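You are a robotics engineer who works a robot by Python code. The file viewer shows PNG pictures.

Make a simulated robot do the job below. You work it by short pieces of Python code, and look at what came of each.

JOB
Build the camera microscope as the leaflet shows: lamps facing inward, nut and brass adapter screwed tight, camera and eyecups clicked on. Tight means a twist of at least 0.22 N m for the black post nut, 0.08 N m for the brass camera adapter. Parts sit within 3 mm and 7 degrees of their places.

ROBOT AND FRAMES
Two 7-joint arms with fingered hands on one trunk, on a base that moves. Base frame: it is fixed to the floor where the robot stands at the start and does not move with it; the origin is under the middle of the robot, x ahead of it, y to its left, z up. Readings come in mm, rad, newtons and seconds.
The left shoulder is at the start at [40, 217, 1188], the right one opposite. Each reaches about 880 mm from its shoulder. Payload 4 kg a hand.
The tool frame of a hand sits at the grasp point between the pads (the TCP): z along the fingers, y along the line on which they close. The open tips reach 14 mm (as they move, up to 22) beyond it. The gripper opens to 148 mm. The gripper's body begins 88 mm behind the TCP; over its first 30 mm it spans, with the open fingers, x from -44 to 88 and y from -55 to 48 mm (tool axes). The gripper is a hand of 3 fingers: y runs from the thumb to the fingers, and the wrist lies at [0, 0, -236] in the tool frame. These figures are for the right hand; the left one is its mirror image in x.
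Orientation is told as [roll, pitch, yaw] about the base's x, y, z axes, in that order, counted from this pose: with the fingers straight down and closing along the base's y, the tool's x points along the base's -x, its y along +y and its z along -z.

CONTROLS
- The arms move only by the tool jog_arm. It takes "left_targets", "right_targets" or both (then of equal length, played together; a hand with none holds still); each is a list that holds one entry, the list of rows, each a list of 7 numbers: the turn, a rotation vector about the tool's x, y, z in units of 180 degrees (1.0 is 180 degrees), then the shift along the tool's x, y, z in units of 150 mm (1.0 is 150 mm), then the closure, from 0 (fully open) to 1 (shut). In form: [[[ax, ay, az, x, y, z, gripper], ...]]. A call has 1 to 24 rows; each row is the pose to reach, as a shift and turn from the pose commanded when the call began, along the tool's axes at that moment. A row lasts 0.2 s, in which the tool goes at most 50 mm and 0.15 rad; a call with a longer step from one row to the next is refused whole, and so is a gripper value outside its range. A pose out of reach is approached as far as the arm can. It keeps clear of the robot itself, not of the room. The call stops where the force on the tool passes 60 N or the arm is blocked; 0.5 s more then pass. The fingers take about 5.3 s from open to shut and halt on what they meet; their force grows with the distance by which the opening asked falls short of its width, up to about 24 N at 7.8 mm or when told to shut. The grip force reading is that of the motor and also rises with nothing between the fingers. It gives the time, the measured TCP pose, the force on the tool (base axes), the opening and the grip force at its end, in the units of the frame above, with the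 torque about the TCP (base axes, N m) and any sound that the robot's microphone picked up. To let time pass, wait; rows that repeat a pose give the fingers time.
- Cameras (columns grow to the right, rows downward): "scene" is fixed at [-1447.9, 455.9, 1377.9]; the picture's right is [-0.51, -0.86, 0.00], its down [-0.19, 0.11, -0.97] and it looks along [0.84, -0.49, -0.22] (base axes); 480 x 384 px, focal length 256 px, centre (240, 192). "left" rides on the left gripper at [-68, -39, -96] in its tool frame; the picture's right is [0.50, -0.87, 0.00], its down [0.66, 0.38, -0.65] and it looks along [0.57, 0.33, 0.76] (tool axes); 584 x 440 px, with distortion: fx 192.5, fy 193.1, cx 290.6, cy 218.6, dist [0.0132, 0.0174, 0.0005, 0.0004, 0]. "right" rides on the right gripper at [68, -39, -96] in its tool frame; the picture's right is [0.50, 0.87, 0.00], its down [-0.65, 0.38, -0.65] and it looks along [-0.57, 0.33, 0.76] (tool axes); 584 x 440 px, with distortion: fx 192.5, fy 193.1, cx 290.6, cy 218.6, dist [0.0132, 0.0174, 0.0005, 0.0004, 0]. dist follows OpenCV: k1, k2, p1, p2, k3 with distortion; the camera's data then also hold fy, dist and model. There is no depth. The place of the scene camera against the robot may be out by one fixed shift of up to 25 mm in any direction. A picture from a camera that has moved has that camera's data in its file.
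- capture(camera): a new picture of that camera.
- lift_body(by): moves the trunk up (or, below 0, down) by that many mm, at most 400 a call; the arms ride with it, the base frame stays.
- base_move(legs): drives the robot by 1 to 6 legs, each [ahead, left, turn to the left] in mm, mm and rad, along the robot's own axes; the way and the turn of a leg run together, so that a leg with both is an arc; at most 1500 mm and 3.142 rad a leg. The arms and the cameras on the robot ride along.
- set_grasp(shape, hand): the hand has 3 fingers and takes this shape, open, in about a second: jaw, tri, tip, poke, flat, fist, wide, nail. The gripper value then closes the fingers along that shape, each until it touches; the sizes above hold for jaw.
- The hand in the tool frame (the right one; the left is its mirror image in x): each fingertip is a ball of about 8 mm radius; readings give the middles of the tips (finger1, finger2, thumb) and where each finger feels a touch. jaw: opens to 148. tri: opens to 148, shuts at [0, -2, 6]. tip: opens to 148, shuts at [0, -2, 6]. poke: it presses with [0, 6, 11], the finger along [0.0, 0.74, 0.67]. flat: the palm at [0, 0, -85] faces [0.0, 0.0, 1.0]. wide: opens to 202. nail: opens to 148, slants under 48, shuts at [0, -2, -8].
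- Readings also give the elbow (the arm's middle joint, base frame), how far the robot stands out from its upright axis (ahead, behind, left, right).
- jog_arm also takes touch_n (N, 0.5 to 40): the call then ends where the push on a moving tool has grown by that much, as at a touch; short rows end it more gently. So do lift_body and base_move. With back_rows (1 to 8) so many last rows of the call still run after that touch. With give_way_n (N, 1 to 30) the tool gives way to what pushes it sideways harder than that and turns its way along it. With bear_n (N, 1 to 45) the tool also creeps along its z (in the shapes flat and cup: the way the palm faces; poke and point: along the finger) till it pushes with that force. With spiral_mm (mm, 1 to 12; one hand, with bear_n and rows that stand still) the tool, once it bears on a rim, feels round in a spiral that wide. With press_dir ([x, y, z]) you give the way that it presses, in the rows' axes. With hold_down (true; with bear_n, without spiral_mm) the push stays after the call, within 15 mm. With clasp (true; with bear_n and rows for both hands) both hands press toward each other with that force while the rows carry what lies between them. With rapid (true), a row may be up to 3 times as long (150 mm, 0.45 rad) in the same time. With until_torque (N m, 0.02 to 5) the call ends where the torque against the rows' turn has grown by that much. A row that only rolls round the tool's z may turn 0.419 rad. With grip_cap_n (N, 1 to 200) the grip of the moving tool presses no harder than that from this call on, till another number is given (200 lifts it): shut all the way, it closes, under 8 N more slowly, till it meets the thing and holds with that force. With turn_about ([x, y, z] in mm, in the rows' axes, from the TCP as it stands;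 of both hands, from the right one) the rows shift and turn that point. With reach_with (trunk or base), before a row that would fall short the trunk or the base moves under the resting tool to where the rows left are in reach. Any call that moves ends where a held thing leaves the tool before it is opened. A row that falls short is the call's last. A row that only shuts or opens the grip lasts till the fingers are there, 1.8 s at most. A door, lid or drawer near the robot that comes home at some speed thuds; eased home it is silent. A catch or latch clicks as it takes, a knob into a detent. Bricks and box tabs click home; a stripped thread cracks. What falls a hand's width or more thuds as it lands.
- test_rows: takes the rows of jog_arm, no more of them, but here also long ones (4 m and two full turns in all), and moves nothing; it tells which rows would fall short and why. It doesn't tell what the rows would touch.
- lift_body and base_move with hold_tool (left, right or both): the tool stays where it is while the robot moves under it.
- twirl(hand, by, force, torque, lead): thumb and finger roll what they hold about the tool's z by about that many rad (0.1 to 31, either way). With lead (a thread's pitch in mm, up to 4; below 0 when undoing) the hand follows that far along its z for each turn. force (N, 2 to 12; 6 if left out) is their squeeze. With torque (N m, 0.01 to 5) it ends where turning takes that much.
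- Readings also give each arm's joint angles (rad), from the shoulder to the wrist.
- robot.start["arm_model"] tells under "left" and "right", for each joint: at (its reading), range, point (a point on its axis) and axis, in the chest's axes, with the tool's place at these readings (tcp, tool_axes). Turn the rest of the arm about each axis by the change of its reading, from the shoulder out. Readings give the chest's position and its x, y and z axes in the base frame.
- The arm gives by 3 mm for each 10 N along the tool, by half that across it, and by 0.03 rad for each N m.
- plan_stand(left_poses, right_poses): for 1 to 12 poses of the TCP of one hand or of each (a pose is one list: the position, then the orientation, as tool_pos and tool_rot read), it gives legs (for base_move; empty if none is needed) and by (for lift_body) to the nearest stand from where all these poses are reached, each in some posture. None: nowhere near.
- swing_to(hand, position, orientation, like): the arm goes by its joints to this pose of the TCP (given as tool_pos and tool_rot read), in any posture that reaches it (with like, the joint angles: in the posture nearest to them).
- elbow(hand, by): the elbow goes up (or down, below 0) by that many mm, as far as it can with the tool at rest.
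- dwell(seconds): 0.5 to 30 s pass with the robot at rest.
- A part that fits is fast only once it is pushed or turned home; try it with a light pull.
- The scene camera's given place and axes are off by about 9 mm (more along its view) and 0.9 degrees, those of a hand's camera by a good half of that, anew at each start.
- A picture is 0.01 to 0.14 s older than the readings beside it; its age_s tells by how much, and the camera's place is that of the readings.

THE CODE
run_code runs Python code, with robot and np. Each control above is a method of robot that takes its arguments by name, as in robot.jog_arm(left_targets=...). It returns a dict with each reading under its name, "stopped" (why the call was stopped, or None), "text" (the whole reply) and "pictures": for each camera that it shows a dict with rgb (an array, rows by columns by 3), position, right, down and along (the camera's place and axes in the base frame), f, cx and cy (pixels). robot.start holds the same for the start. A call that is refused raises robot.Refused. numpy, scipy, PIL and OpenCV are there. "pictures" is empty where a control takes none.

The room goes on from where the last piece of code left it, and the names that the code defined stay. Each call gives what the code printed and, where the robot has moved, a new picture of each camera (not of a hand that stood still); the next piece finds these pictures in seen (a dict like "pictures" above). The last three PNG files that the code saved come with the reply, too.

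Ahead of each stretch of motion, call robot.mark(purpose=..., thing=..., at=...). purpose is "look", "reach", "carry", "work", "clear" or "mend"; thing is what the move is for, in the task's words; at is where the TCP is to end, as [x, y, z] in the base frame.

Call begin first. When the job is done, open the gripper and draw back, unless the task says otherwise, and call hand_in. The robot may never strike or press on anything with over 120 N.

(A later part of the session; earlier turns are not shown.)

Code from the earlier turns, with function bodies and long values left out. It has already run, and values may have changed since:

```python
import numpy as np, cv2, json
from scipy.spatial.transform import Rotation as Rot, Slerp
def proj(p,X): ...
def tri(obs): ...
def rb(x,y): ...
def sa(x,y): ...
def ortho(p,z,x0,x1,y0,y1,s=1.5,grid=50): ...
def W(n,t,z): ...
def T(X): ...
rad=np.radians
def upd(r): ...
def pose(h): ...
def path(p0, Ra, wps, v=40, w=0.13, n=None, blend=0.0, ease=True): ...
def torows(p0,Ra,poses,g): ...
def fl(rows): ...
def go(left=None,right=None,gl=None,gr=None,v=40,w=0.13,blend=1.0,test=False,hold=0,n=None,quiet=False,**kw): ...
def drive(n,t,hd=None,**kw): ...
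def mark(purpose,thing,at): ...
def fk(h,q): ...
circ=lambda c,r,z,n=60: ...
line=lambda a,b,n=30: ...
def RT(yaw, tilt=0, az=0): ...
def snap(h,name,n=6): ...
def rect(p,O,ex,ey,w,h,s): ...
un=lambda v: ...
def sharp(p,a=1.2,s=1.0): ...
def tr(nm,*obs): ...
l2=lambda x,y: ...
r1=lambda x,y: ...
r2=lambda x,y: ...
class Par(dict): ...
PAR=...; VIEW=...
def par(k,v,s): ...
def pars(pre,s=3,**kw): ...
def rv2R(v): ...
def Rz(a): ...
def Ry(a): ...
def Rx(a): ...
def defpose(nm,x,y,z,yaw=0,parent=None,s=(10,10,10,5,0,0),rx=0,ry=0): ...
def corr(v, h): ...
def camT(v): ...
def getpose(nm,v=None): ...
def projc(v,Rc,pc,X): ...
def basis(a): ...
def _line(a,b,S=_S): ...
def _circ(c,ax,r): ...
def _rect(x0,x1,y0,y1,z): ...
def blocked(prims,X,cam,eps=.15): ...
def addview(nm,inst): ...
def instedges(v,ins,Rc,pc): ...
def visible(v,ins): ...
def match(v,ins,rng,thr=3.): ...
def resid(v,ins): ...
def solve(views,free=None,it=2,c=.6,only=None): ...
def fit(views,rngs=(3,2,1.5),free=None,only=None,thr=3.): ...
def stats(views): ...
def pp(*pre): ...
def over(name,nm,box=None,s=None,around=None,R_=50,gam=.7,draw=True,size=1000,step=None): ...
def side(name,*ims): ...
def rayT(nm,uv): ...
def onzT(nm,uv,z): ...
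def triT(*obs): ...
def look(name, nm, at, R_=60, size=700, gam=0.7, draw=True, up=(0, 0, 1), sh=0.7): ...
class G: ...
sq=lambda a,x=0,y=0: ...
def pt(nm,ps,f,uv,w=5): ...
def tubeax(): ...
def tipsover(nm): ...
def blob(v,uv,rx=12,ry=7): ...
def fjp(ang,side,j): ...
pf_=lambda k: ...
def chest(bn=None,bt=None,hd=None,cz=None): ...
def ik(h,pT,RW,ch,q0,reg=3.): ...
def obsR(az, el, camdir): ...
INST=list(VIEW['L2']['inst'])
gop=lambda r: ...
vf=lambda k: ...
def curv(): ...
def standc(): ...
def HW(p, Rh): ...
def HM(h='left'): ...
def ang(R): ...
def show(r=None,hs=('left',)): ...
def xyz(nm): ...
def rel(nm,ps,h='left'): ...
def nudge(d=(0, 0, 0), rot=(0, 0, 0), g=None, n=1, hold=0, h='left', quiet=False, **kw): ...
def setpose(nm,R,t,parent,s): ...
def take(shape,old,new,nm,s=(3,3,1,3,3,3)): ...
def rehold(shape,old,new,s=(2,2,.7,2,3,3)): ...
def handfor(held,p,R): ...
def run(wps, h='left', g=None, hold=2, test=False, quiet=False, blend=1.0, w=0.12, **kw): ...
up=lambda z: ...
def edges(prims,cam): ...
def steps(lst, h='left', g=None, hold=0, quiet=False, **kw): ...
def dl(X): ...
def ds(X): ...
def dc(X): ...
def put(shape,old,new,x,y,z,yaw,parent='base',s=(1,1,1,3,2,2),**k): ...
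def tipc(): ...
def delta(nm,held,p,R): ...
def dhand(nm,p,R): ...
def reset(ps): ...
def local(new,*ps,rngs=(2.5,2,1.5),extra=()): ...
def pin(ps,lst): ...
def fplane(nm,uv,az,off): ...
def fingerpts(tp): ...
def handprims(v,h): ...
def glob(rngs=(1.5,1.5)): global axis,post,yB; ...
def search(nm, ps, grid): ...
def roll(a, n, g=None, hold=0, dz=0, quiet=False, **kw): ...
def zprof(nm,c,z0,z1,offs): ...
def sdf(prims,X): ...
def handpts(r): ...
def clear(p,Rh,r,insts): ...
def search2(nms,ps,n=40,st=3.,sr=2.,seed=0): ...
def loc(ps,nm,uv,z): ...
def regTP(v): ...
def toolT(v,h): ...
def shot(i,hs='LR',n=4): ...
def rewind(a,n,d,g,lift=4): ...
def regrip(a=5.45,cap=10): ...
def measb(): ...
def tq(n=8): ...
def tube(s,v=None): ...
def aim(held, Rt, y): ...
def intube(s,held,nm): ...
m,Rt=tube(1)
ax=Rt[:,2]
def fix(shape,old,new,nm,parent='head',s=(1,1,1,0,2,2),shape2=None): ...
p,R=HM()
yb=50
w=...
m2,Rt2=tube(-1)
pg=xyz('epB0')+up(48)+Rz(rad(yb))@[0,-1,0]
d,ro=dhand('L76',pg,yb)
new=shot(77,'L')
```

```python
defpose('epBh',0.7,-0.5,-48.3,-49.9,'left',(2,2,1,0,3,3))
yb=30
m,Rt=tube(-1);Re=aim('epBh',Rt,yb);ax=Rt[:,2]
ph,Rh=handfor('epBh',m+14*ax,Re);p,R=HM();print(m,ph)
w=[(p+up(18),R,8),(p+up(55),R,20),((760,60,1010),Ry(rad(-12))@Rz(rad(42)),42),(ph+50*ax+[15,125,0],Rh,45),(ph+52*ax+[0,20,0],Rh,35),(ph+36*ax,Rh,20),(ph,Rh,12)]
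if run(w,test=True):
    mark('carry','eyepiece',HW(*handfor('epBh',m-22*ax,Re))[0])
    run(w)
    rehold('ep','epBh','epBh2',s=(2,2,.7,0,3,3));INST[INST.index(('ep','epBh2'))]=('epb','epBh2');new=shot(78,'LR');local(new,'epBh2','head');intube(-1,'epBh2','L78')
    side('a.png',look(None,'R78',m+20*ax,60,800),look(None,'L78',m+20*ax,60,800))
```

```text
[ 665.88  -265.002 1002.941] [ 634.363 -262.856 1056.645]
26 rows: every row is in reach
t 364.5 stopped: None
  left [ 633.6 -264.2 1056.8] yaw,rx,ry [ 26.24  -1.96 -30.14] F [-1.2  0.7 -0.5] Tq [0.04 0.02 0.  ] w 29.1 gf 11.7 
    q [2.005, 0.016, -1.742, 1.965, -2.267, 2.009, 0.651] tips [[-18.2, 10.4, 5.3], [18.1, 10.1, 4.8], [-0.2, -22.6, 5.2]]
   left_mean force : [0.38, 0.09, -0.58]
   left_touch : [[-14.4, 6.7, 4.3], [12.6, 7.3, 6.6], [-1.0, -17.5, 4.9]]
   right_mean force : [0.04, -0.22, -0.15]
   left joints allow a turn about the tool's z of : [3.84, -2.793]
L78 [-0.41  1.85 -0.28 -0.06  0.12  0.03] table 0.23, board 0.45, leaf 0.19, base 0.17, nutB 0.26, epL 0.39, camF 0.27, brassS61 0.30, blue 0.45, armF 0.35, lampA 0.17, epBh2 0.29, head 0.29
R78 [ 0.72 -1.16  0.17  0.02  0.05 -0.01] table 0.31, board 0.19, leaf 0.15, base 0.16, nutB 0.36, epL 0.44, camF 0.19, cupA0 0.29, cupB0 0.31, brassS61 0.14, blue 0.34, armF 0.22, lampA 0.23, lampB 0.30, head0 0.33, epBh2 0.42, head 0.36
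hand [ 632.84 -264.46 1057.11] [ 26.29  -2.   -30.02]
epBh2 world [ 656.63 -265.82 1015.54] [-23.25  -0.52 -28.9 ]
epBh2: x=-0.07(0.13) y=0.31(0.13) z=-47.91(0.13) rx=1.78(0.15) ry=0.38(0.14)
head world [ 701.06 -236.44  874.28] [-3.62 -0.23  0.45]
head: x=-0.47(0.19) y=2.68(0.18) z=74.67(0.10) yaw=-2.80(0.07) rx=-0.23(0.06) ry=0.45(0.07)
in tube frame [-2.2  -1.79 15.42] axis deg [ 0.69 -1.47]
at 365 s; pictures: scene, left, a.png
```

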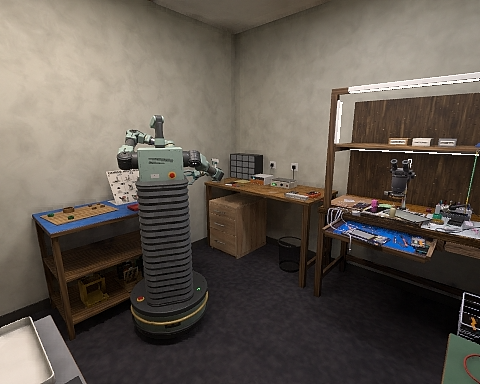

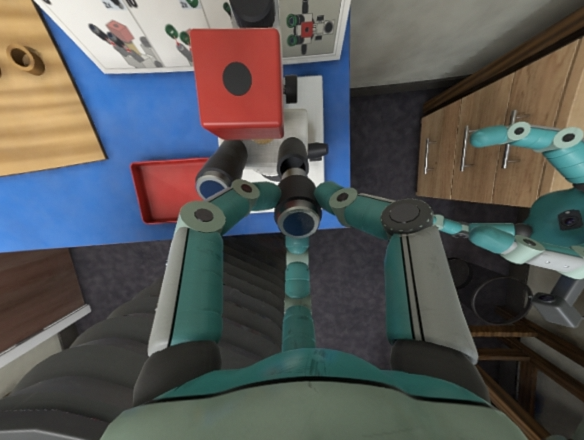

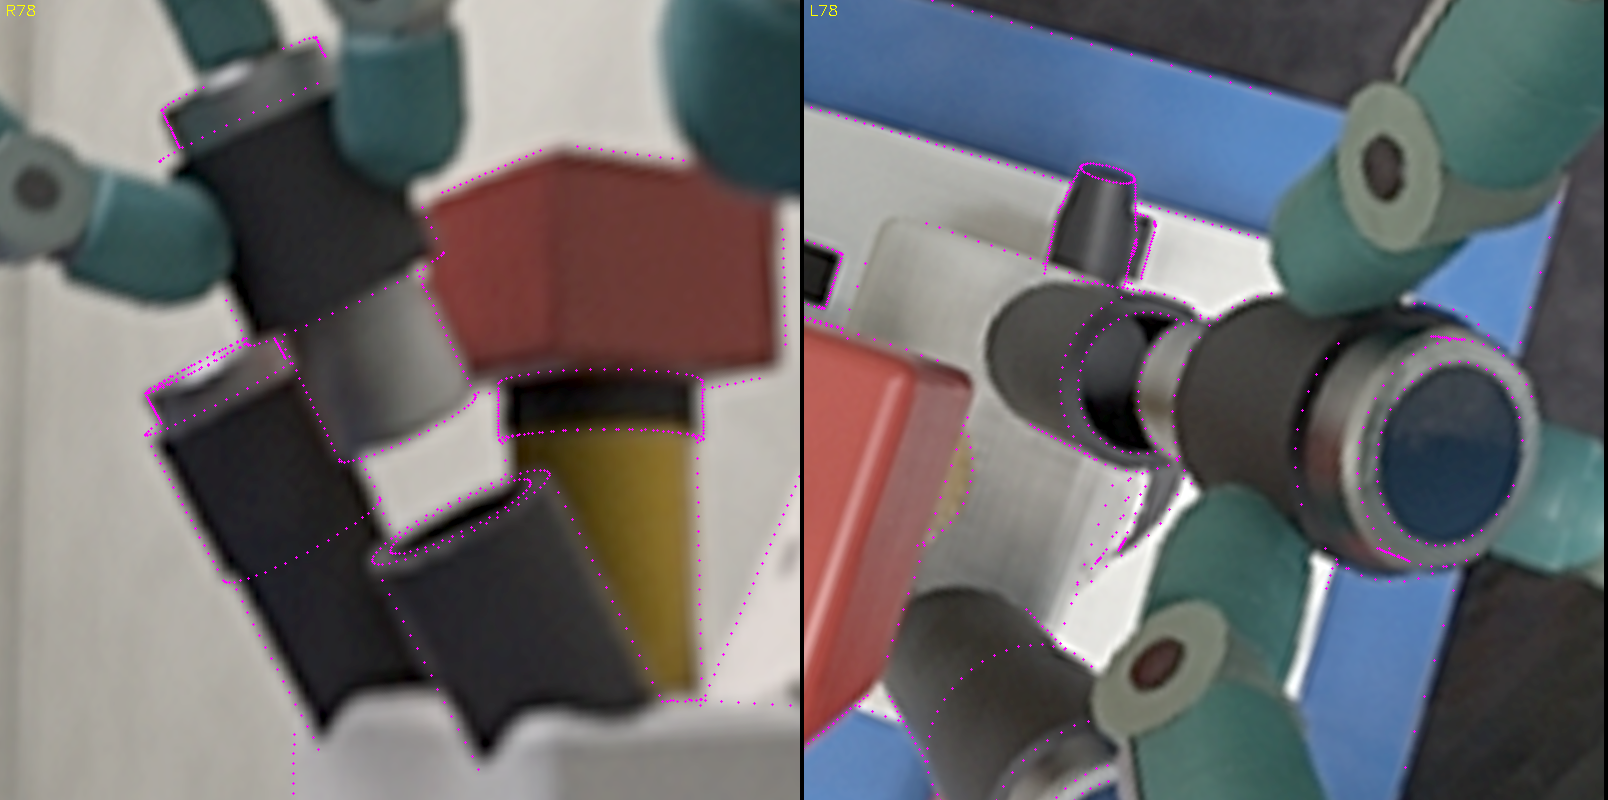

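```python
m,Rt=tube(-1);Re=aim('epBh2',Rt,yb);ax=Rt[:,2]
d,ro=delta('L78','epBh2',m+2.8*ax,Re);print(d,ro)
steps([(d,ro,2)],hold=2,quiet=True)
new=shot(79,'LR');local(new,'epBh2','head');intube(-1,'epBh2','L79')
side('a.png',look(None,'R79',m+20*ax,60,800),look(None,'L79',m+20*ax,60,800))
```

```text
[  7.814   2.49  -10.203] [-1.414 -0.606 -0.561]
L79 [-1.37  1.83  0.21 -0.17  0.15 -0.02] table 0.21, board 0.45, leaf 0.18, base 0.16, nutB 0.28, epL 0.33, camF 0.21, brassS61 0.58, armF 0.28, lampA 0.16, epBh2 0.26, head 0.41
R79 [ 0.89 -1.13  0.15  0.03  0.05  0.  ] table 0.28, board 0.17, leaf 0.16, base 0.16, nutB 0.36, epL 0.34, camF 0.18, cupA0 0.30, cupB0 0.30, brassS61 0.12, blue 0.33, armF 0.24, lampA 0.21, lampB 0.31, head0 0.28, epBh2 0.49, head 0.36
hand [ 640.62 -260.59 1046.73] [ 26.23  -3.88 -30.54]
epBh2 world [ 665.05 -262.68 1005.64] [-23.23  -2.07 -29.51]
epBh2: x=0.56(0.14) y=0.82(0.13) z=-47.84(0.16) rx=2.01(0.15) ry=0.16(0.14)
head world [ 701.39 -235.97  874.4 ] [-3.53 -0.04  0.3 ]
head: x=-0.15(0.19) y=3.16(0.19) z=74.79(0.10) yaw=-2.71(0.08) rx=-0.04(0.06) ry=0.30(0.07)
in tube frame [0.05 1.92 2.84] axis deg [0.12 0.19]
at 365 s; pictures: scene, left, a.png
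```

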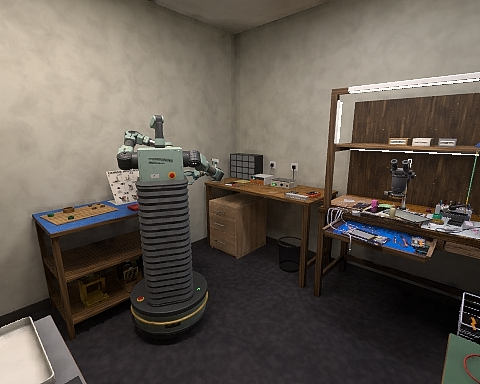

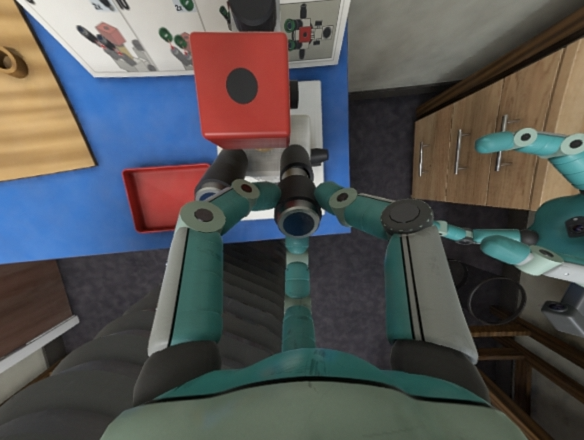

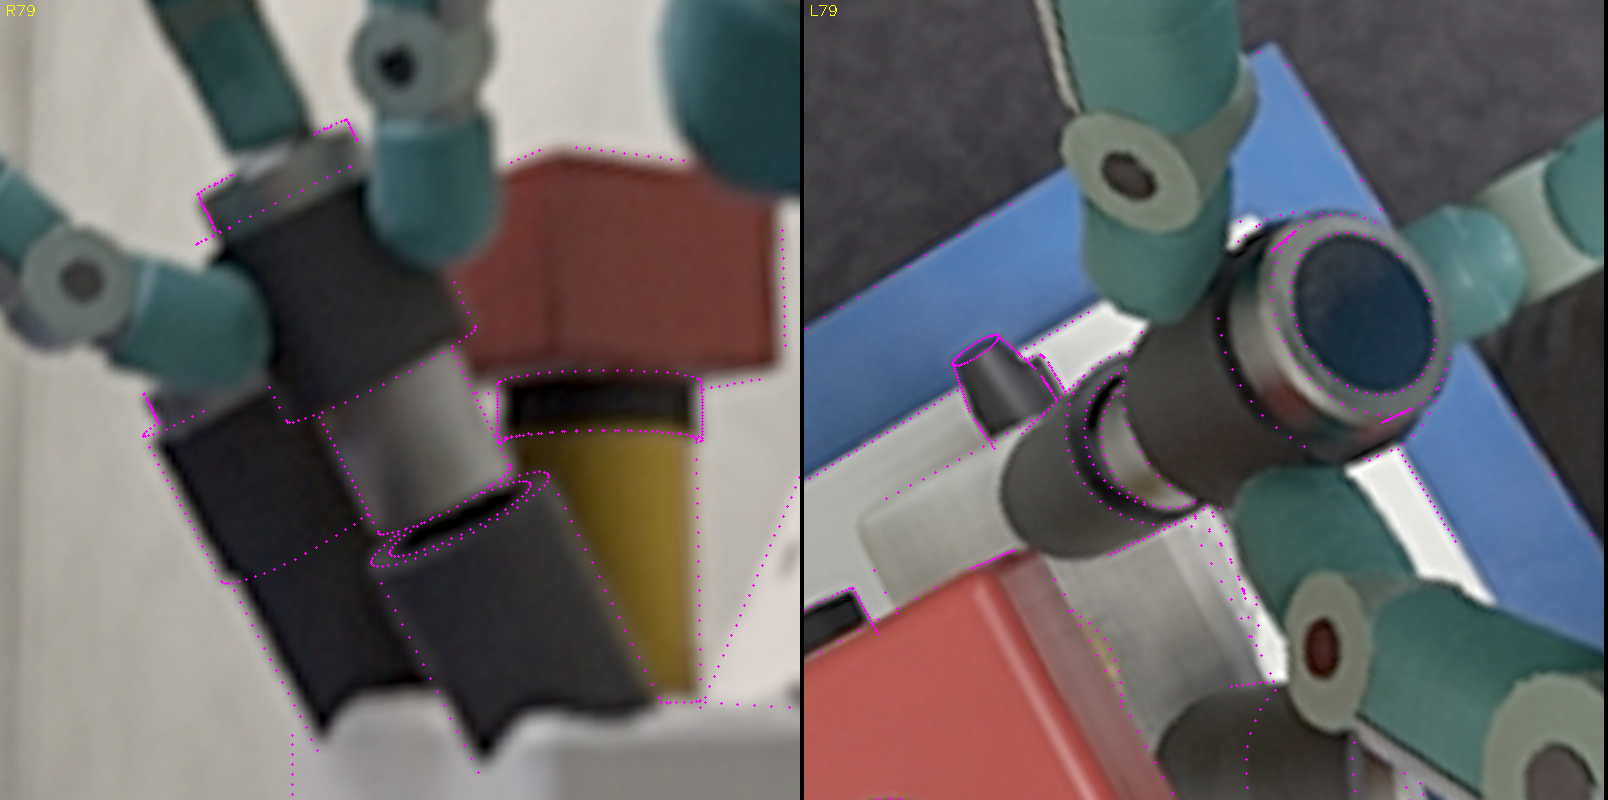

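```python
side('a.png',look(None,'L79',m,22,800,up=ax),look(None,'L79',m,22,800,up=ax,draw=False,gam=.5))
side('b.png',look(None,'R79',m+3*ax,25,800,up=ax),look(None,'R79',m+3*ax,25,800,up=ax,draw=False,gam=.5))
```

```text
at 365 s; pictures: a.png, b.png
```

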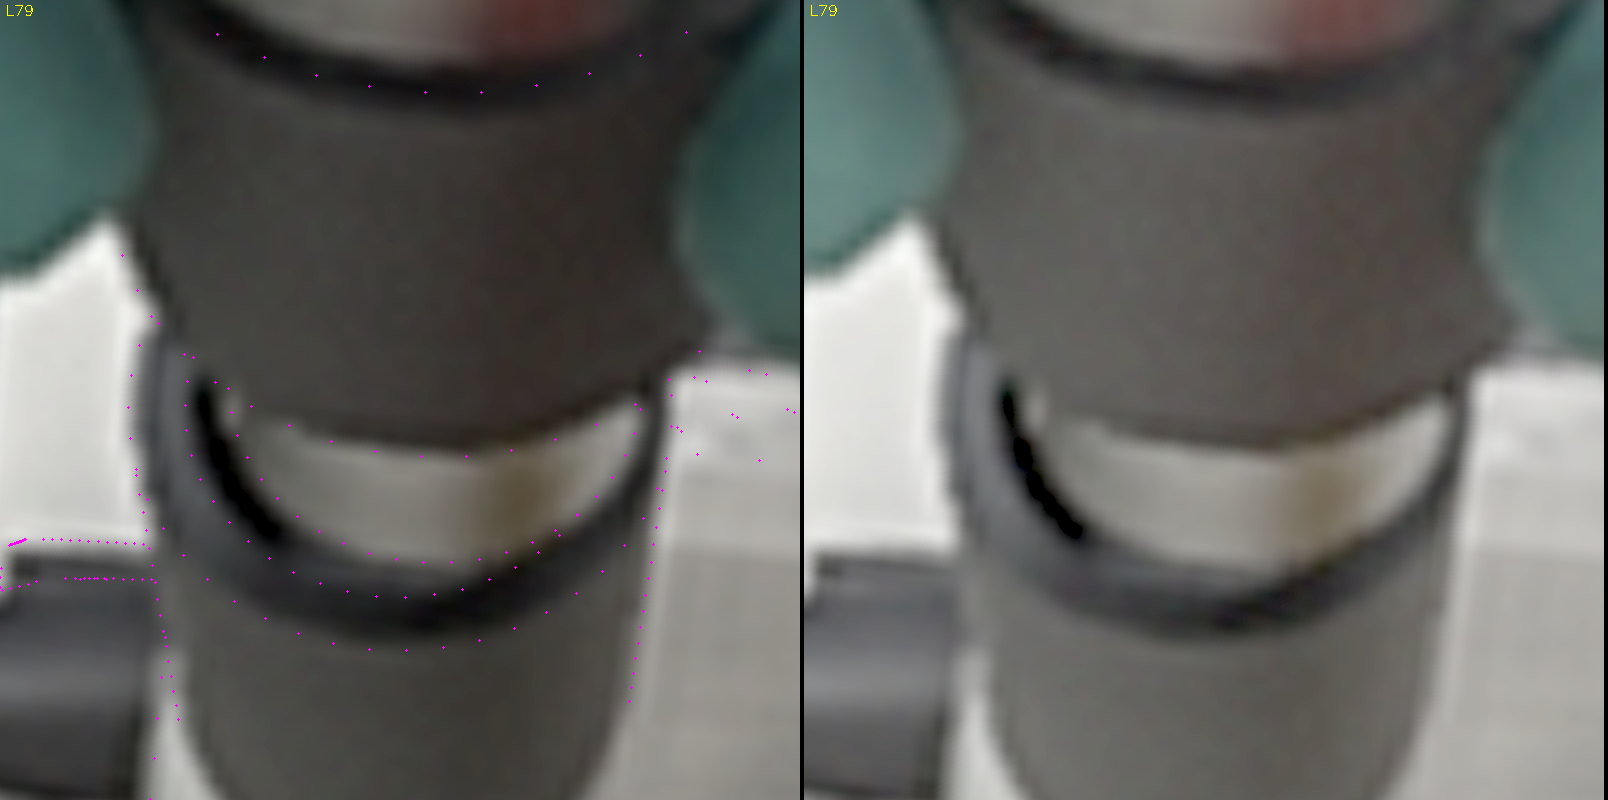

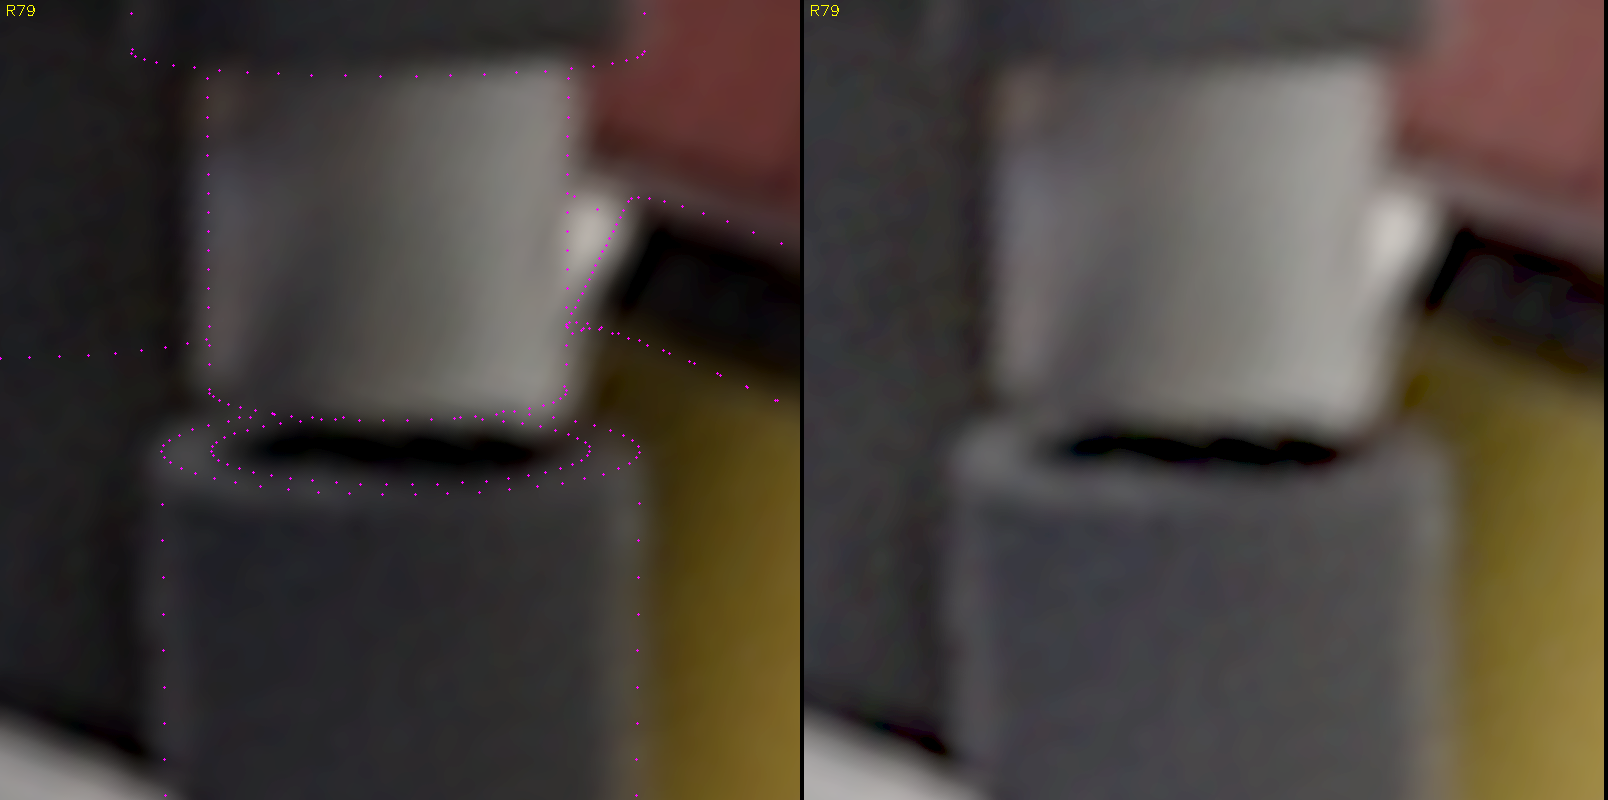

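```python
m,Rt=tube(-1);Re=aim('epBh2',Rt,yb);ax=Rt[:,2]
d,ro=delta('L79','epBh2',m+1.2*ax+[0,.15,0],Re);print(d,ro)
r=steps([(d,ro,2),(d-4.5*ax,ro,3),(d-20.5*ax,ro,4),(d-24.3*ax,ro,2)],hold=2,touch_n=3.5)
rehold('epb','epBh2','epBh3',s=(1,1,.7,0,2,2));new=shot(80,'LR');local(new,'epBh3','head');intube(-1,'epBh3','L80')
side('a.png',look(None,'R80',m+10*ax,60,800),look(None,'L80',m+10*ax,60,800,up=ax))
```

```text
[ 0.557 -1.962 -1.499] [ 0.268 -0.139 -0.106]
t 368.2 stopped: None
  left [ 653.1 -264.3 1022.8] yaw,rx,ry [ 26.07  -3.38 -30.93] F [-0.3 -0.3  1.5] Tq [-0.01  0.   -0.01] w 29.0 gf 11.9 
    q [1.944, 0.042, -1.808, 1.99, -2.353, 1.955, 0.695] tips [[-17.3, 11.5, 4.8], [18.1, 10.1, 4.8], [-0.2, -22.6, 5.2]]
   left_mean force : [0.07, -0.04, 0.95]
   left_touch : [[-15.4, 6.6, 5.5], [12.9, 6.9, 6.1], [-1.3, -17.1, 4.5]]
   right_mean force : [-0.23, 0.22, -0.29]
   left joints allow a turn about the tool's z of : [4.014, -2.618]
L80 [ 0.13  1.06 -0.14 -0.09  0.03 -0.05] table 0.17, board 0.45, leaf 0.16, base 0.12, nutB 0.21, epL 0.46, camF 0.20, brassS61 0.25, armF 0.31, lampA 0.44, epBh3 0.41, head 0.21
R80 [ 0.72 -1.12  0.28  0.01  0.05 -0.01] table 0.31, board 0.19, leaf 0.15, base 0.16, nutB 0.36, epL 0.51, camF 0.24, cupA0 0.30, cupB0 0.31, brassS61 0.14, blue 0.25, armF 0.24, lampA 0.22, lampB 0.31, head0 0.32, epBh3 0.71, head 0.38
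hand [ 653.   -263.62 1024.89] [ 26.05  -3.49 -30.9 ]
epBh3 world [ 677.44 -265.79  984.36] [-23.51  -2.04 -29.75]
epBh3: x=0.38(0.51) y=0.45(0.29) z=-47.37(0.23) rx=1.75(0.30) ry=0.42(0.44)
head world [ 701.17 -236.03  874.45] [-3.38 -0.08  0.45]
head: x=-0.36(0.19) y=3.09(0.18) z=74.84(0.10) yaw=-2.56(0.07) rx=-0.08(0.06) ry=0.45(0.07)
in tube frame [  0.22  -0.36 -21.91] axis deg [-0.27  0.18]
at 368 s; pictures: scene, left, a.png
```

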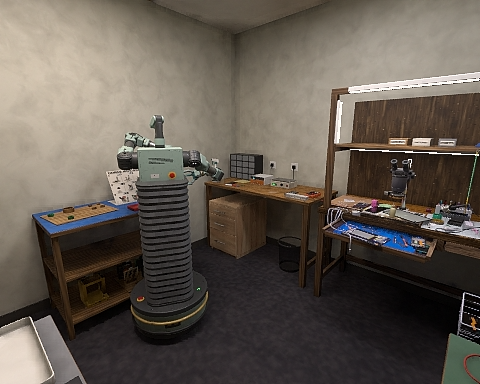

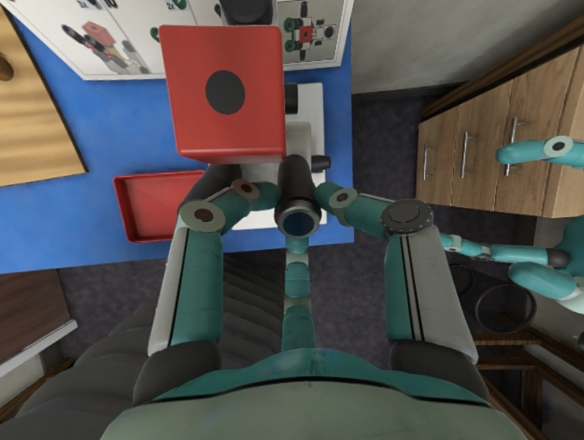

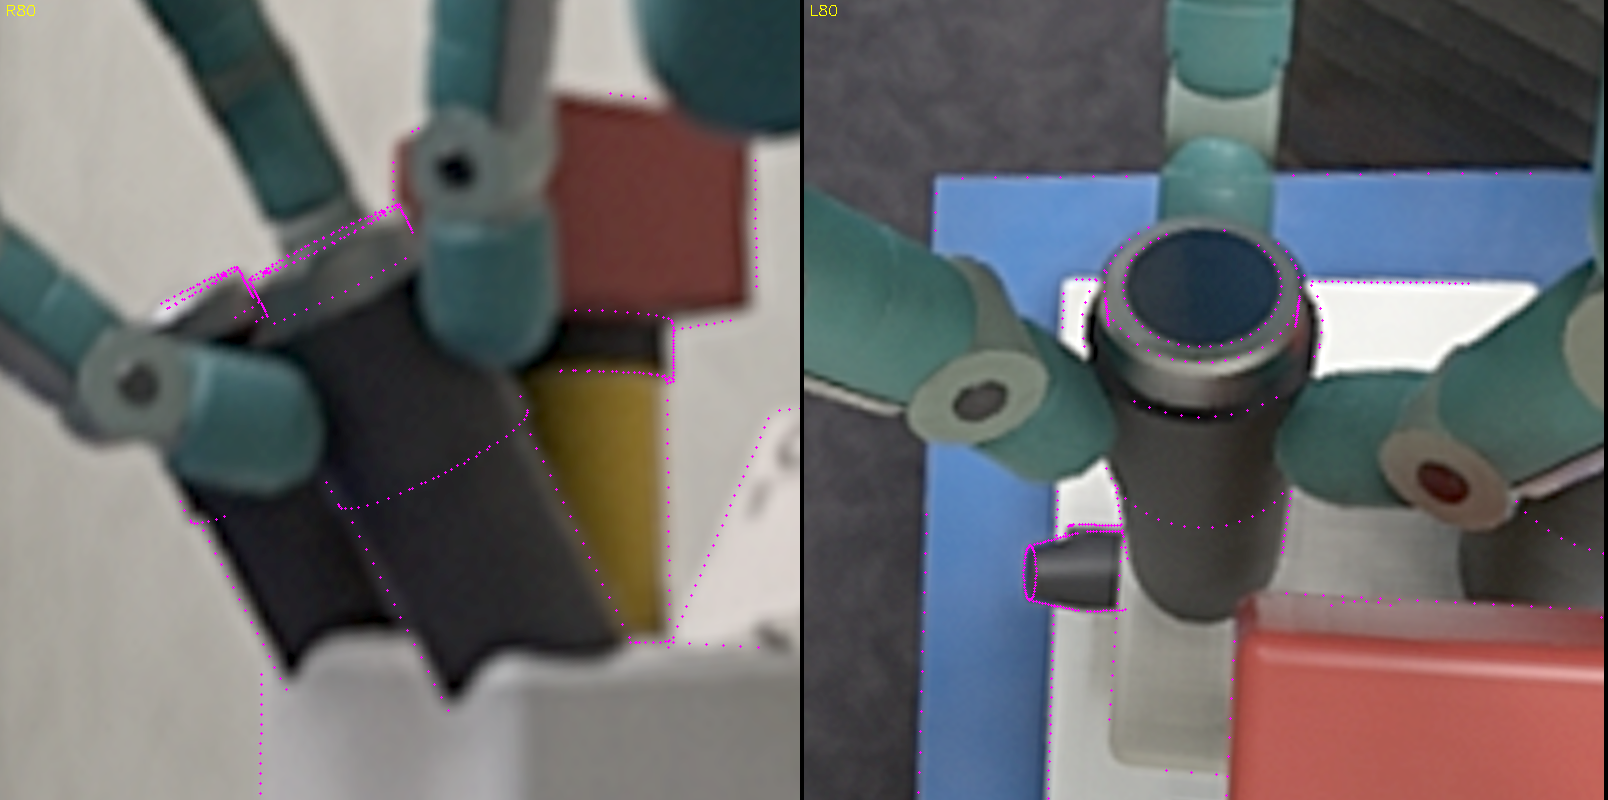

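```python
p,R=HM()
mark('work','head',HW(p+[1.5,-3.5,0],R)[0])
r=steps([((1.5,-3.5,0.3),(0,0,2.6),5)],hold=2,touch_n=4.5)
rehold('epb','epBh3','epBh4',s=(1,1,.7,0,2,2));new=shot(81,'LR');PAR['head:yaw']+=1.2;local(new,'epBh4','head');local(new,'epBh4','head');intube(-1,'epBh4','L81')
side('a.png',look(None,'R81',m+up(-30),100,800),look(None,'L81',m+10*ax,90,800,up=ax))
```

```text
t 369.8 stopped: None
  left [ 654.9 -267.6 1023.1] yaw,rx,ry [ 28.8   -1.86 -30.55] F [-1.5  1.6  1.4] Tq [-0.02  0.02  0.  ] w 30.0 gf 11.7 
    q [1.939, 0.03, -1.806, 1.95, -2.337, 1.969, 0.7] tips [[-18.4, 11.0, 4.5], [16.9, 9.9, 5.9], [-0.4, -20.4, 5.2]]
   left_mean force : [-2.0, 0.04, 0.88]
   left_touch : [[-15.2, 8.4, 5.4], [13.6, 7.0, 6.2], [-0.8, -16.4, 4.0]]
   right_mean force : [0.25, -0.2, 0.06]
   left joints allow a turn about the tool's z of : [4.014, -2.618]
L81 [-0.23  1.02  0.08 -0.1   0.05 -0.03] table 0.19, board 0.39, leaf 0.15, base 0.19, nutB 0.28, epL 0.35, camF 0.22, blue 0.84, armF 0.41, lampA 0.41, epBh4 0.36, head 0.25
R81 [ 0.64 -1.18  0.31  0.01  0.04 -0.01] table 0.37, board 0.18, leaf 0.15, base 0.16, nutB 0.35, epL 0.56, camF 0.19, cupA0 0.29, cupB0 0.33, brassS61 0.18, blue 0.23, armF 0.28, lampA 0.23, lampB 0.31, head0 0.30, epBh4 0.82, head 0.41
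hand [ 654.29 -266.94 1024.87] [ 28.79  -1.97 -30.5 ]
epBh4 world [ 678.23 -267.97  984.1 ] [-20.98  -1.43 -29.5 ]
epBh4: x=0.19(0.50) y=0.48(0.33) z=-47.28(0.24) rx=0.94(0.34) ry=0.63(0.43)
head world [ 701.56 -236.76  874.37] [-1.47 -0.02  0.43]
head: x=0.04(0.20) y=2.36(0.18) z=74.76(0.10) yaw=-0.66(0.08) rx=-0.02(0.06) ry=0.43(0.07)
L81 [-0.24  1.02  0.07 -0.1   0.05 -0.03] table 0.19, board 0.39, leaf 0.15, base 0.19, nutB 0.30, epL 0.15, camF 0.23, blue 0.84, armF 0.41, lampA 0.40, epBh4 0.36, head 0.26
R81 [ 0.65 -1.17  0.3   0.01  0.04 -0.01] table 0.37, board 0.18, leaf 0.15, base 0.16, nutB 0.34, epL 0.56, camF 0.19, cupA0 0.29, cupB0 0.32, brassS61 0.19, blue 0.29, armF 0.28, lampA 0.23, lampB 0.32, head0 0.33, epBh4 0.87, head 0.41
hand [ 654.29 -266.94 1024.86] [ 28.8   -1.97 -30.5 ]
epBh4 world [ 678.23 -267.84  984.09] [-20.95  -1.29 -29.5 ]
epBh4: x=0.25(0.51) y=0.60(0.34) z=-47.28(0.24) rx=1.05(0.35) ry=0.57(0.44)
head world [ 701.56 -236.79  874.36] [-1.46 -0.03  0.43]
head: x=0.04(0.20) y=2.34(0.18) z=74.75(0.10) yaw=-0.65(0.08) rx=-0.03(0.06) ry=0.43(0.07)
in tube frame [ -0.33  -0.75 -21.75] axis deg [0.06 0.49]
at 370 s; pictures: scene, a.png
```

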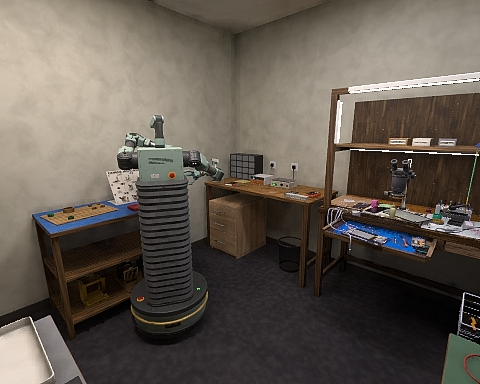

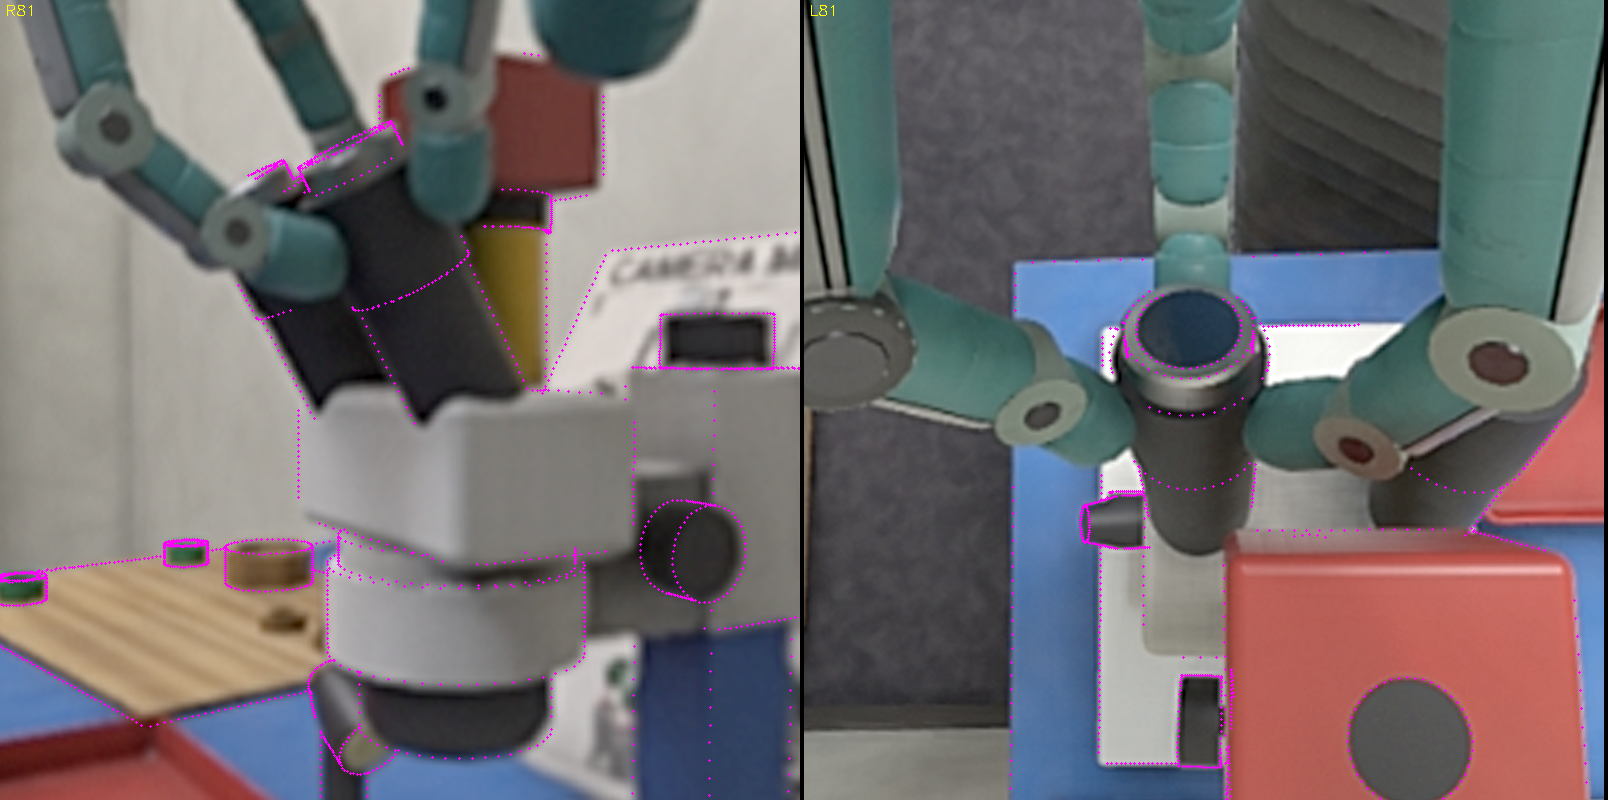

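```python
r=steps([((0.1,-2.0,0.0),(0,0,1.0),3)],hold=2,touch_n=4)
rehold('epb','epBh4','epBh5',s=(1,1,.7,0,2,2));new=shot(82,'LR');PAR['head:yaw']+=.5;local(new,'epBh5','head');local(new,'epBh5','head');intube(-1,'epBh5','L82')
side('a.png',look(None,'R82',m+up(-30),100,800),look(None,'L82',m+10*ax,90,800,up=ax))
```

```text
t 371.0 stopped: None
  left [ 655.3 -268.7 1024.4] yaw,rx,ry [ 29.78  -1.36 -30.73] F [-1.2  1.  -1.3] Tq [0.03 0.1  0.03] w 29.9 gf 11.4 
    q [1.939, 0.021, -1.806, 1.932, -2.332, 1.974, 0.703] tips [[-18.4, 11.0, 4.5], [16.9, 9.9, 5.9], [-0.4, -20.4, 5.2]]
   left_mean force : [-2.24, 1.12, -2.35]
   left_touch : [[-14.5, 7.5, 4.8], [13.1, 7.4, 5.7], [-1.4, -16.0, 5.2]]
   right_mean force : [-0.6, 0.26, -0.01]
   left joints allow a turn about the tool's z of : [4.014, -2.618]
L82 [ 0.09  1.47 -0.8   0.01 -0.01 -0.1 ] table 0.21, board 0.41, leaf 0.14, base 0.20, nutB 0.24, epL 0.18, camF 0.20, blue 0.71, armF 0.31, lampA 0.31, epBh5 0.34, head 0.22
R82 [ 0.7  -1.12  0.27  0.01  0.04 -0.01] table 0.31, board 0.17, leaf 0.16, base 0.17, nutB 0.35, epL 0.42, camF 0.19, cupA0 0.29, cupB0 0.32, brassS61 0.18, blue 0.29, armF 0.30, lampA 0.21, lampB 0.29, head0 0.32, epBh5 0.63, head 0.41
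hand [ 655.13 -269.   1025.34] [ 29.67  -1.4  -30.74]
epBh5 world [ 678.64 -269.34  984.45] [-19.98  -0.41 -29.32]
epBh5: x=-0.22(0.53) y=1.01(0.33) z=-47.16(0.24) rx=1.53(0.33) ry=0.76(0.45)
head world [ 701.05 -237.5   874.4 ] [-0.06  0.01  0.43]
head: x=-0.46(0.19) y=1.61(0.19) z=74.79(0.10) yaw=0.76(0.08) rx=0.00(0.07) ry=0.43(0.07)
L82 [ 0.09  1.47 -0.81  0.01 -0.01 -0.11] table 0.21, board 0.41, leaf 0.14, base 0.20, nutB 0.24, epL 0.15, camF 0.21, blue 0.71, armF 0.31, lampA 0.31, epBh5 0.35, head 0.23
R82 [ 0.71 -1.12  0.28  0.01  0.04 -0.  ] table 0.30, board 0.17, leaf 0.16, base 0.17, nutB 0.35, epL 0.41, camF 0.20, cupA0 0.29, cupB0 0.32, brassS61 0.18, blue 0.29, armF 0.30, lampA 0.22, lampB 0.28, head0 0.32, epBh5 0.67, head 0.41
hand [ 655.13 -269.   1025.32] [ 29.67  -1.4  -30.73]
epBh5 world [ 678.65 -269.34  984.41] [-19.98  -0.41 -29.33]
epBh5: x=-0.22(0.53) y=1.01(0.33) z=-47.18(0.23) rx=1.53(0.33) ry=0.75(0.46)
head world [ 701.09 -237.5   874.42] [-0.01  0.01  0.42]
head: x=-0.42(0.20) y=1.62(0.19) z=74.81(0.10) yaw=0.80(0.08) rx=0.01(0.07) ry=0.42(0.07)
in tube frame [ -0.09  -0.86 -21.55] axis deg [0.26 0.39]
at 371 s; pictures: scene, a.png
```

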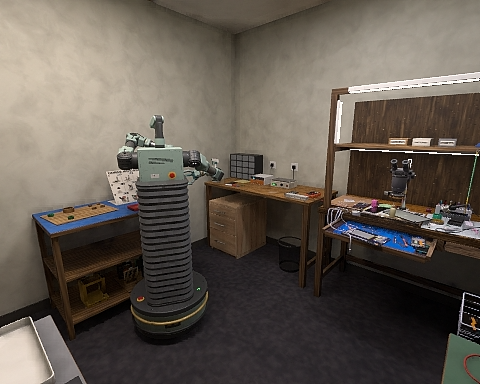

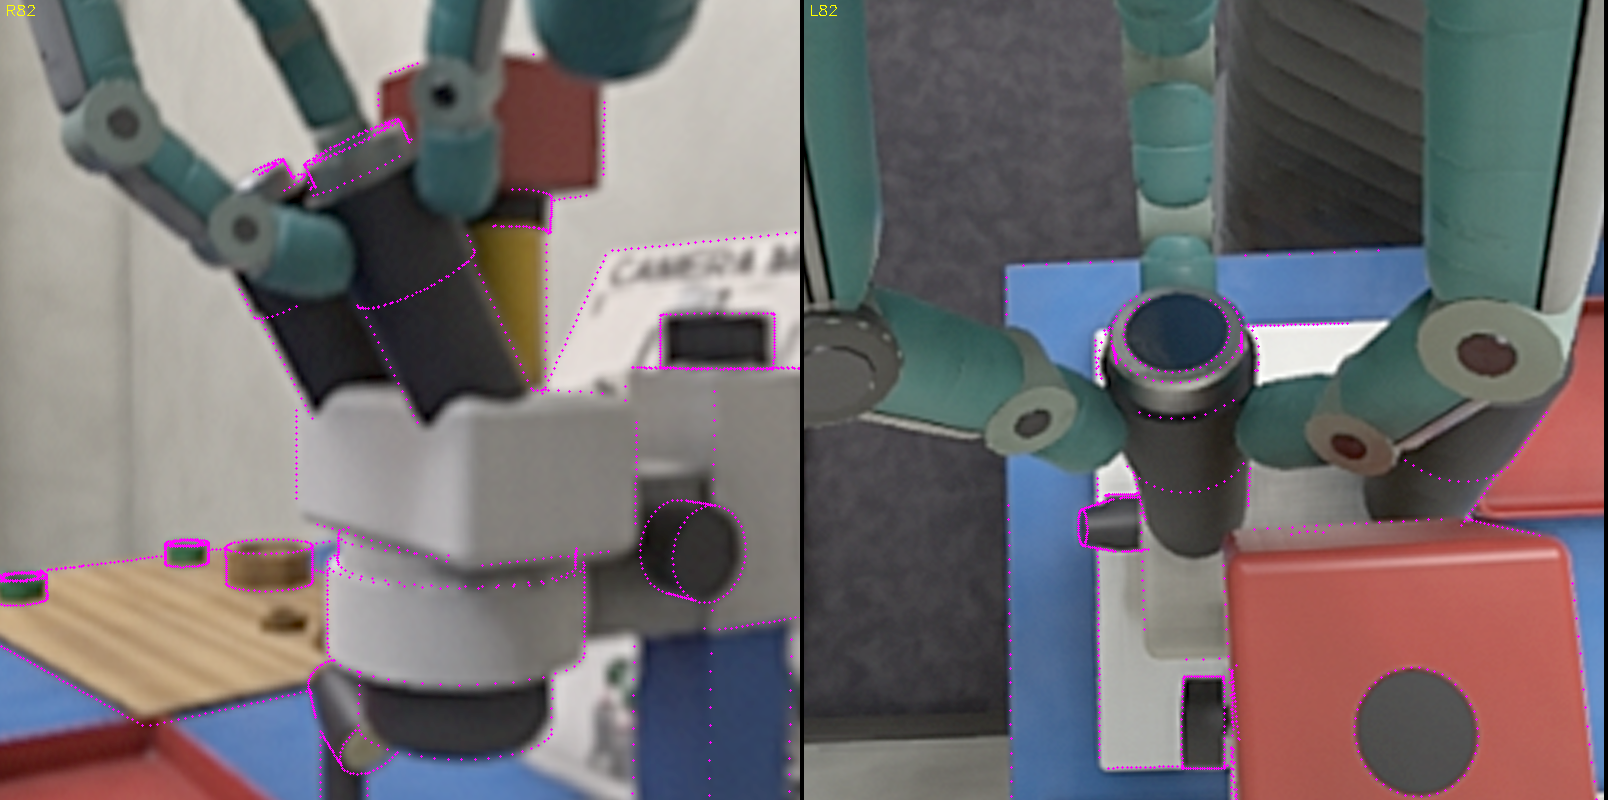

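```python
m,Rt=tube(-1);ax=Rt[:,2]
p,R=HM();yk=30
mark('clear','eyepiece',HW(p+50*ax,R)[0])
nudge(g=gop(28.5),hold=1,quiet=True)
fix('epb','epBh5','epR','L82',shape2='ep')
pg=xyz('cupA0')+up(16.5)
w=[(p+60*ax+[5,60,3],R,30),(p+58*ax+[15,150,5],Ry(rad(-24))@Rz(rad(30)),42,gop(39)),(pg+[-12,-60,110],yk,45),(pg+[0,-4,62],yk,35),(pg+up(36),yk,16)]
m1,Rt1=tube(1)
for s in(1,-1):
    mm,RR=tube(s);print([clear(mm+RR@[0,0,46],RR@Rz(rad(yk)),r_,[('cam','camF'),('cup',(RR,tube(-s)[0]+RR@[0,0,30]))]) for r_ in (26,33)])
if run([(p+50*ax,R,16)]+w+[(pg,yk,18),(pg+up(80),yk,45),(m1+Rt1@[0,0,110],Rt1@Rz(rad(yk)),45),(m1+Rt1@[0,0,44],Rt1@Rz(rad(yk)),15)],test=True):
    run([(p+50*ax,R,14)],hold=0,quiet=True)
    new=shot(83,'LR');local(new,'epL','epR','head');intube(1,'epL','L83');intube(-1,'epR','L83')
    mark('reach','eyecup',HW(pg,yk)[0])
    run(w)
    new=shot(84,'L');local(new,'cupA0')
    side('a.png',look(None,'L83',m+[0,31,20],90,800,up=ax),look(None,'R83',m+[0,31,20],90,800))
    side('b.png',look(None,'L84',xyz('cupA0')+up(10),40,800),look(None,'L84',xyz('cupA0')+up(10),30,800,draw=False,gam=.5))
```

```text
[[33.3, 39.9, 6.4, 100.9, 88.6], [36.1, 42.9, 4.7, 100.9, 88.6]]
[[6.4, 39.9, 32.8, 100.8, 88.6], [4.7, 42.9, 35.5, 100.8, 88.6]]
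49 rows: left hand would fall short: row 6, 7, 8, 9, 10, 11, 12, 13, 14, 15, 16, 17, 18, 19 (row 6: joint 4 at its end (1 is at the shoulder); short by 68.0 mm and 0.052 rad; another posture of the arm reaches the last pose; with reach_with the robot looks for a place from which the rows are in reach)
left fingertips at the last pose, as now bent (base frame): [[687.0, 27.0, 1042.0], [659.0, -7.0, 1022.0], [701.0, -19.0, 1042.0]]
at 373 s; pictures: scene, left
```

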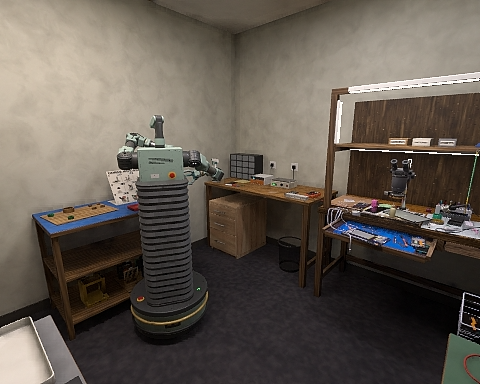

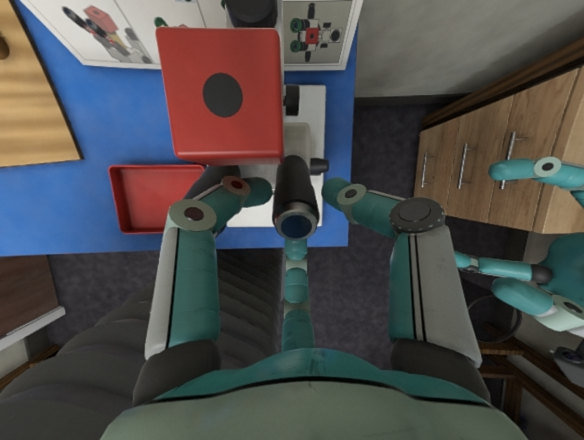

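```python
for s,ys in((1,(40,50,60)),(-1,(20,10,0))):
    mm,RR=tube(s)
    for y in ys: print(s,y,[clear(mm+RR@[0,0,46],RR@Rz(rad(y)),r_,[('cam','camF'),('cup',(RR,tube(-s)[0]+RR@[0,0,30]))])[:3] for r_ in (26,33)])
yk=45
w=[(p+60*ax+[8,55,5],Ry(rad(-27))@Rz(rad(30)),30),(p+58*ax+[60,150,8],Ry(rad(-15))@Rz(rad(33)),42,gop(39)),((770,80,1020),38,45),((765,300,930),yk,45),(pg+[2,-8,66],yk,40),(pg+up(36),yk,16)]
R1=Rt1@Rz(rad(yk));ph=m1+Rt1@[0,0,66]
wb=[(pg,yk,18),(pg+up(40),yk,20),((770,280,930),yk,45),((765,60,1030),yk,45),(ph+20*ax+[50,90,0],Ry(rad(-16))@Rz(rad(yk)),45),(ph+20*ax+[2,8,0],R1,30),(ph,R1,12),(ph-22*ax,R1,12)]
print(run([(p+50*ax,R,16)]+w,test=True),run([(p+50*ax,R,16)]+w+wb,test=True))
```

```text
1 40 [[37.2, 35.6, 12.7], [40.8, 37.6, 12.0]]
1 50 [[40.7, 31.1, 10.6], [45.0, 32.1, 7.5]]
1 60 [[43.9, 25.6, 7.3], [48.7, 26.2, 3.8]]
-1 20 [[12.7, 35.6, 36.7], [12.0, 37.6, 40.1]]
-1 10 [[10.7, 31.1, 40.3], [7.5, 32.1, 44.4]]
-1 0 [[7.5, 25.6, 43.5], [4.0, 26.2, 48.2]]
26 rows: every row is in reach
51 rows: every row is in reach
True True
at 373 s; pictures: scene
```

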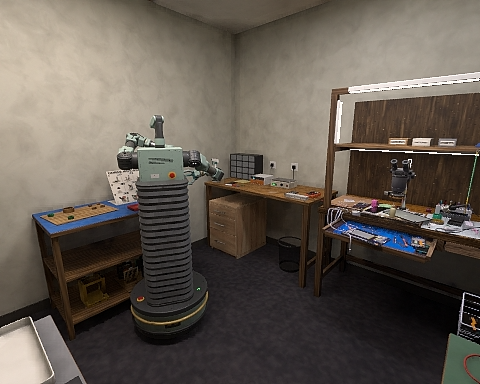

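```python
def pathclear(wps,r,insts,start=None):
    p0,Ra=start or HM();out=[]
    for x in wps:
        Rb_=Rz(rad(x[1])) if np.isscalar(x[1]) else x[1];sl=Slerp([0,1],Rot.from_matrix([Ra,Rb_]))
        out.append(min(min(clear(p0+(np.array(x[0])-p0)*u,sl(u).as_matrix(),r,insts)) for u in np.linspace(0,1,7)));p0,Ra=np.array(x[0],float),Rb_
    return out
yk=42
w=[(p+62*ax+[8,55,5],Ry(rad(-27))@Rz(rad(30)),30),(p+60*ax+[60,150,8],Ry(rad(-15))@Rz(rad(33)),42,gop(39)),((770,80,1020),38,45),((765,300,930),yk,45),(pg+[2,-8,66],yk,40),(pg+up(36),yk,16)]
MI=[('head','head'),('cam','camF'),('ep','epL'),('ep','epR'),('nut','nutB')]
c=pathclear(w,34,MI,(p+52*ax,R));print(c)
if min(c)>18:
    run([(p+52*ax,R,14)],hold=0,quiet=True)
    mark('reach','eyecup',HW(pg,yk)[0])
    run(w)
    new=shot(84,'LR');local(new[:1],'cupA0');local(new[1:])
    side('a.png',look(None,'R84',m+[0,31,20],70,900))
    side('b.png',look(None,'L84',xyz('cupA0')+up(10),40,800),look(None,'L84',xyz('cupA0')+up(10),30,800,draw=False,gam=.5))
```

```text
[31.3, 19.6, 56.3, 240.1, 443.3, 545.4]
t 379.4 stopped: None
  left [728.3 415.2 839.8] yaw,rx,ry [42.02 -0.01 -0.16] F [-0.6  0.4  0. ] Tq [0.   0.01 0.02] w 61.7 gf 0.0 
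    q [1.897, 2.054, -2.068, 1.887, -2.299, 1.702, -0.944] tips [[-34.1, 19.3, 6.4], [33.1, 18.6, 5.8], [-0.2, -39.4, 5.9]]
   left_mean force : [-0.27, -0.03, 0.0]
   right_mean force : [-0.12, 0.06, 0.3]
   left joints allow a turn about the tool's z of : [2.269, -4.363]
L84 [ 0.28  0.29 -0.71  0.09 -0.11 -0.08] table 0.18, board 0.10, cupA0 0.23
hand [729.47 414.6  841.98] [41.93  0.08 -0.27]
cupA0 world [731.88 413.91 787.67] [0. 0. 0.]
cupA0: x=731.88(0.16) y=413.91(0.21)
R84 [ 0.28 -2.85  0.32  0.04  0.07  0.  ] table 0.25, board 0.15, leaf 0.15, base 0.18, nutB 0.38, epL 0.53, epR 0.91, camF 0.17, cupA0 0.25, cupB0 0.33, brassS61 0.18, blue 0.29, armF 0.23, head 0.44, lampA 0.16, lampB 0.30, head0 0.33
hand [729.47 414.6  841.98] [41.93  0.08 -0.27]
at 379 s; pictures: scene, left, a.png, b.png
```

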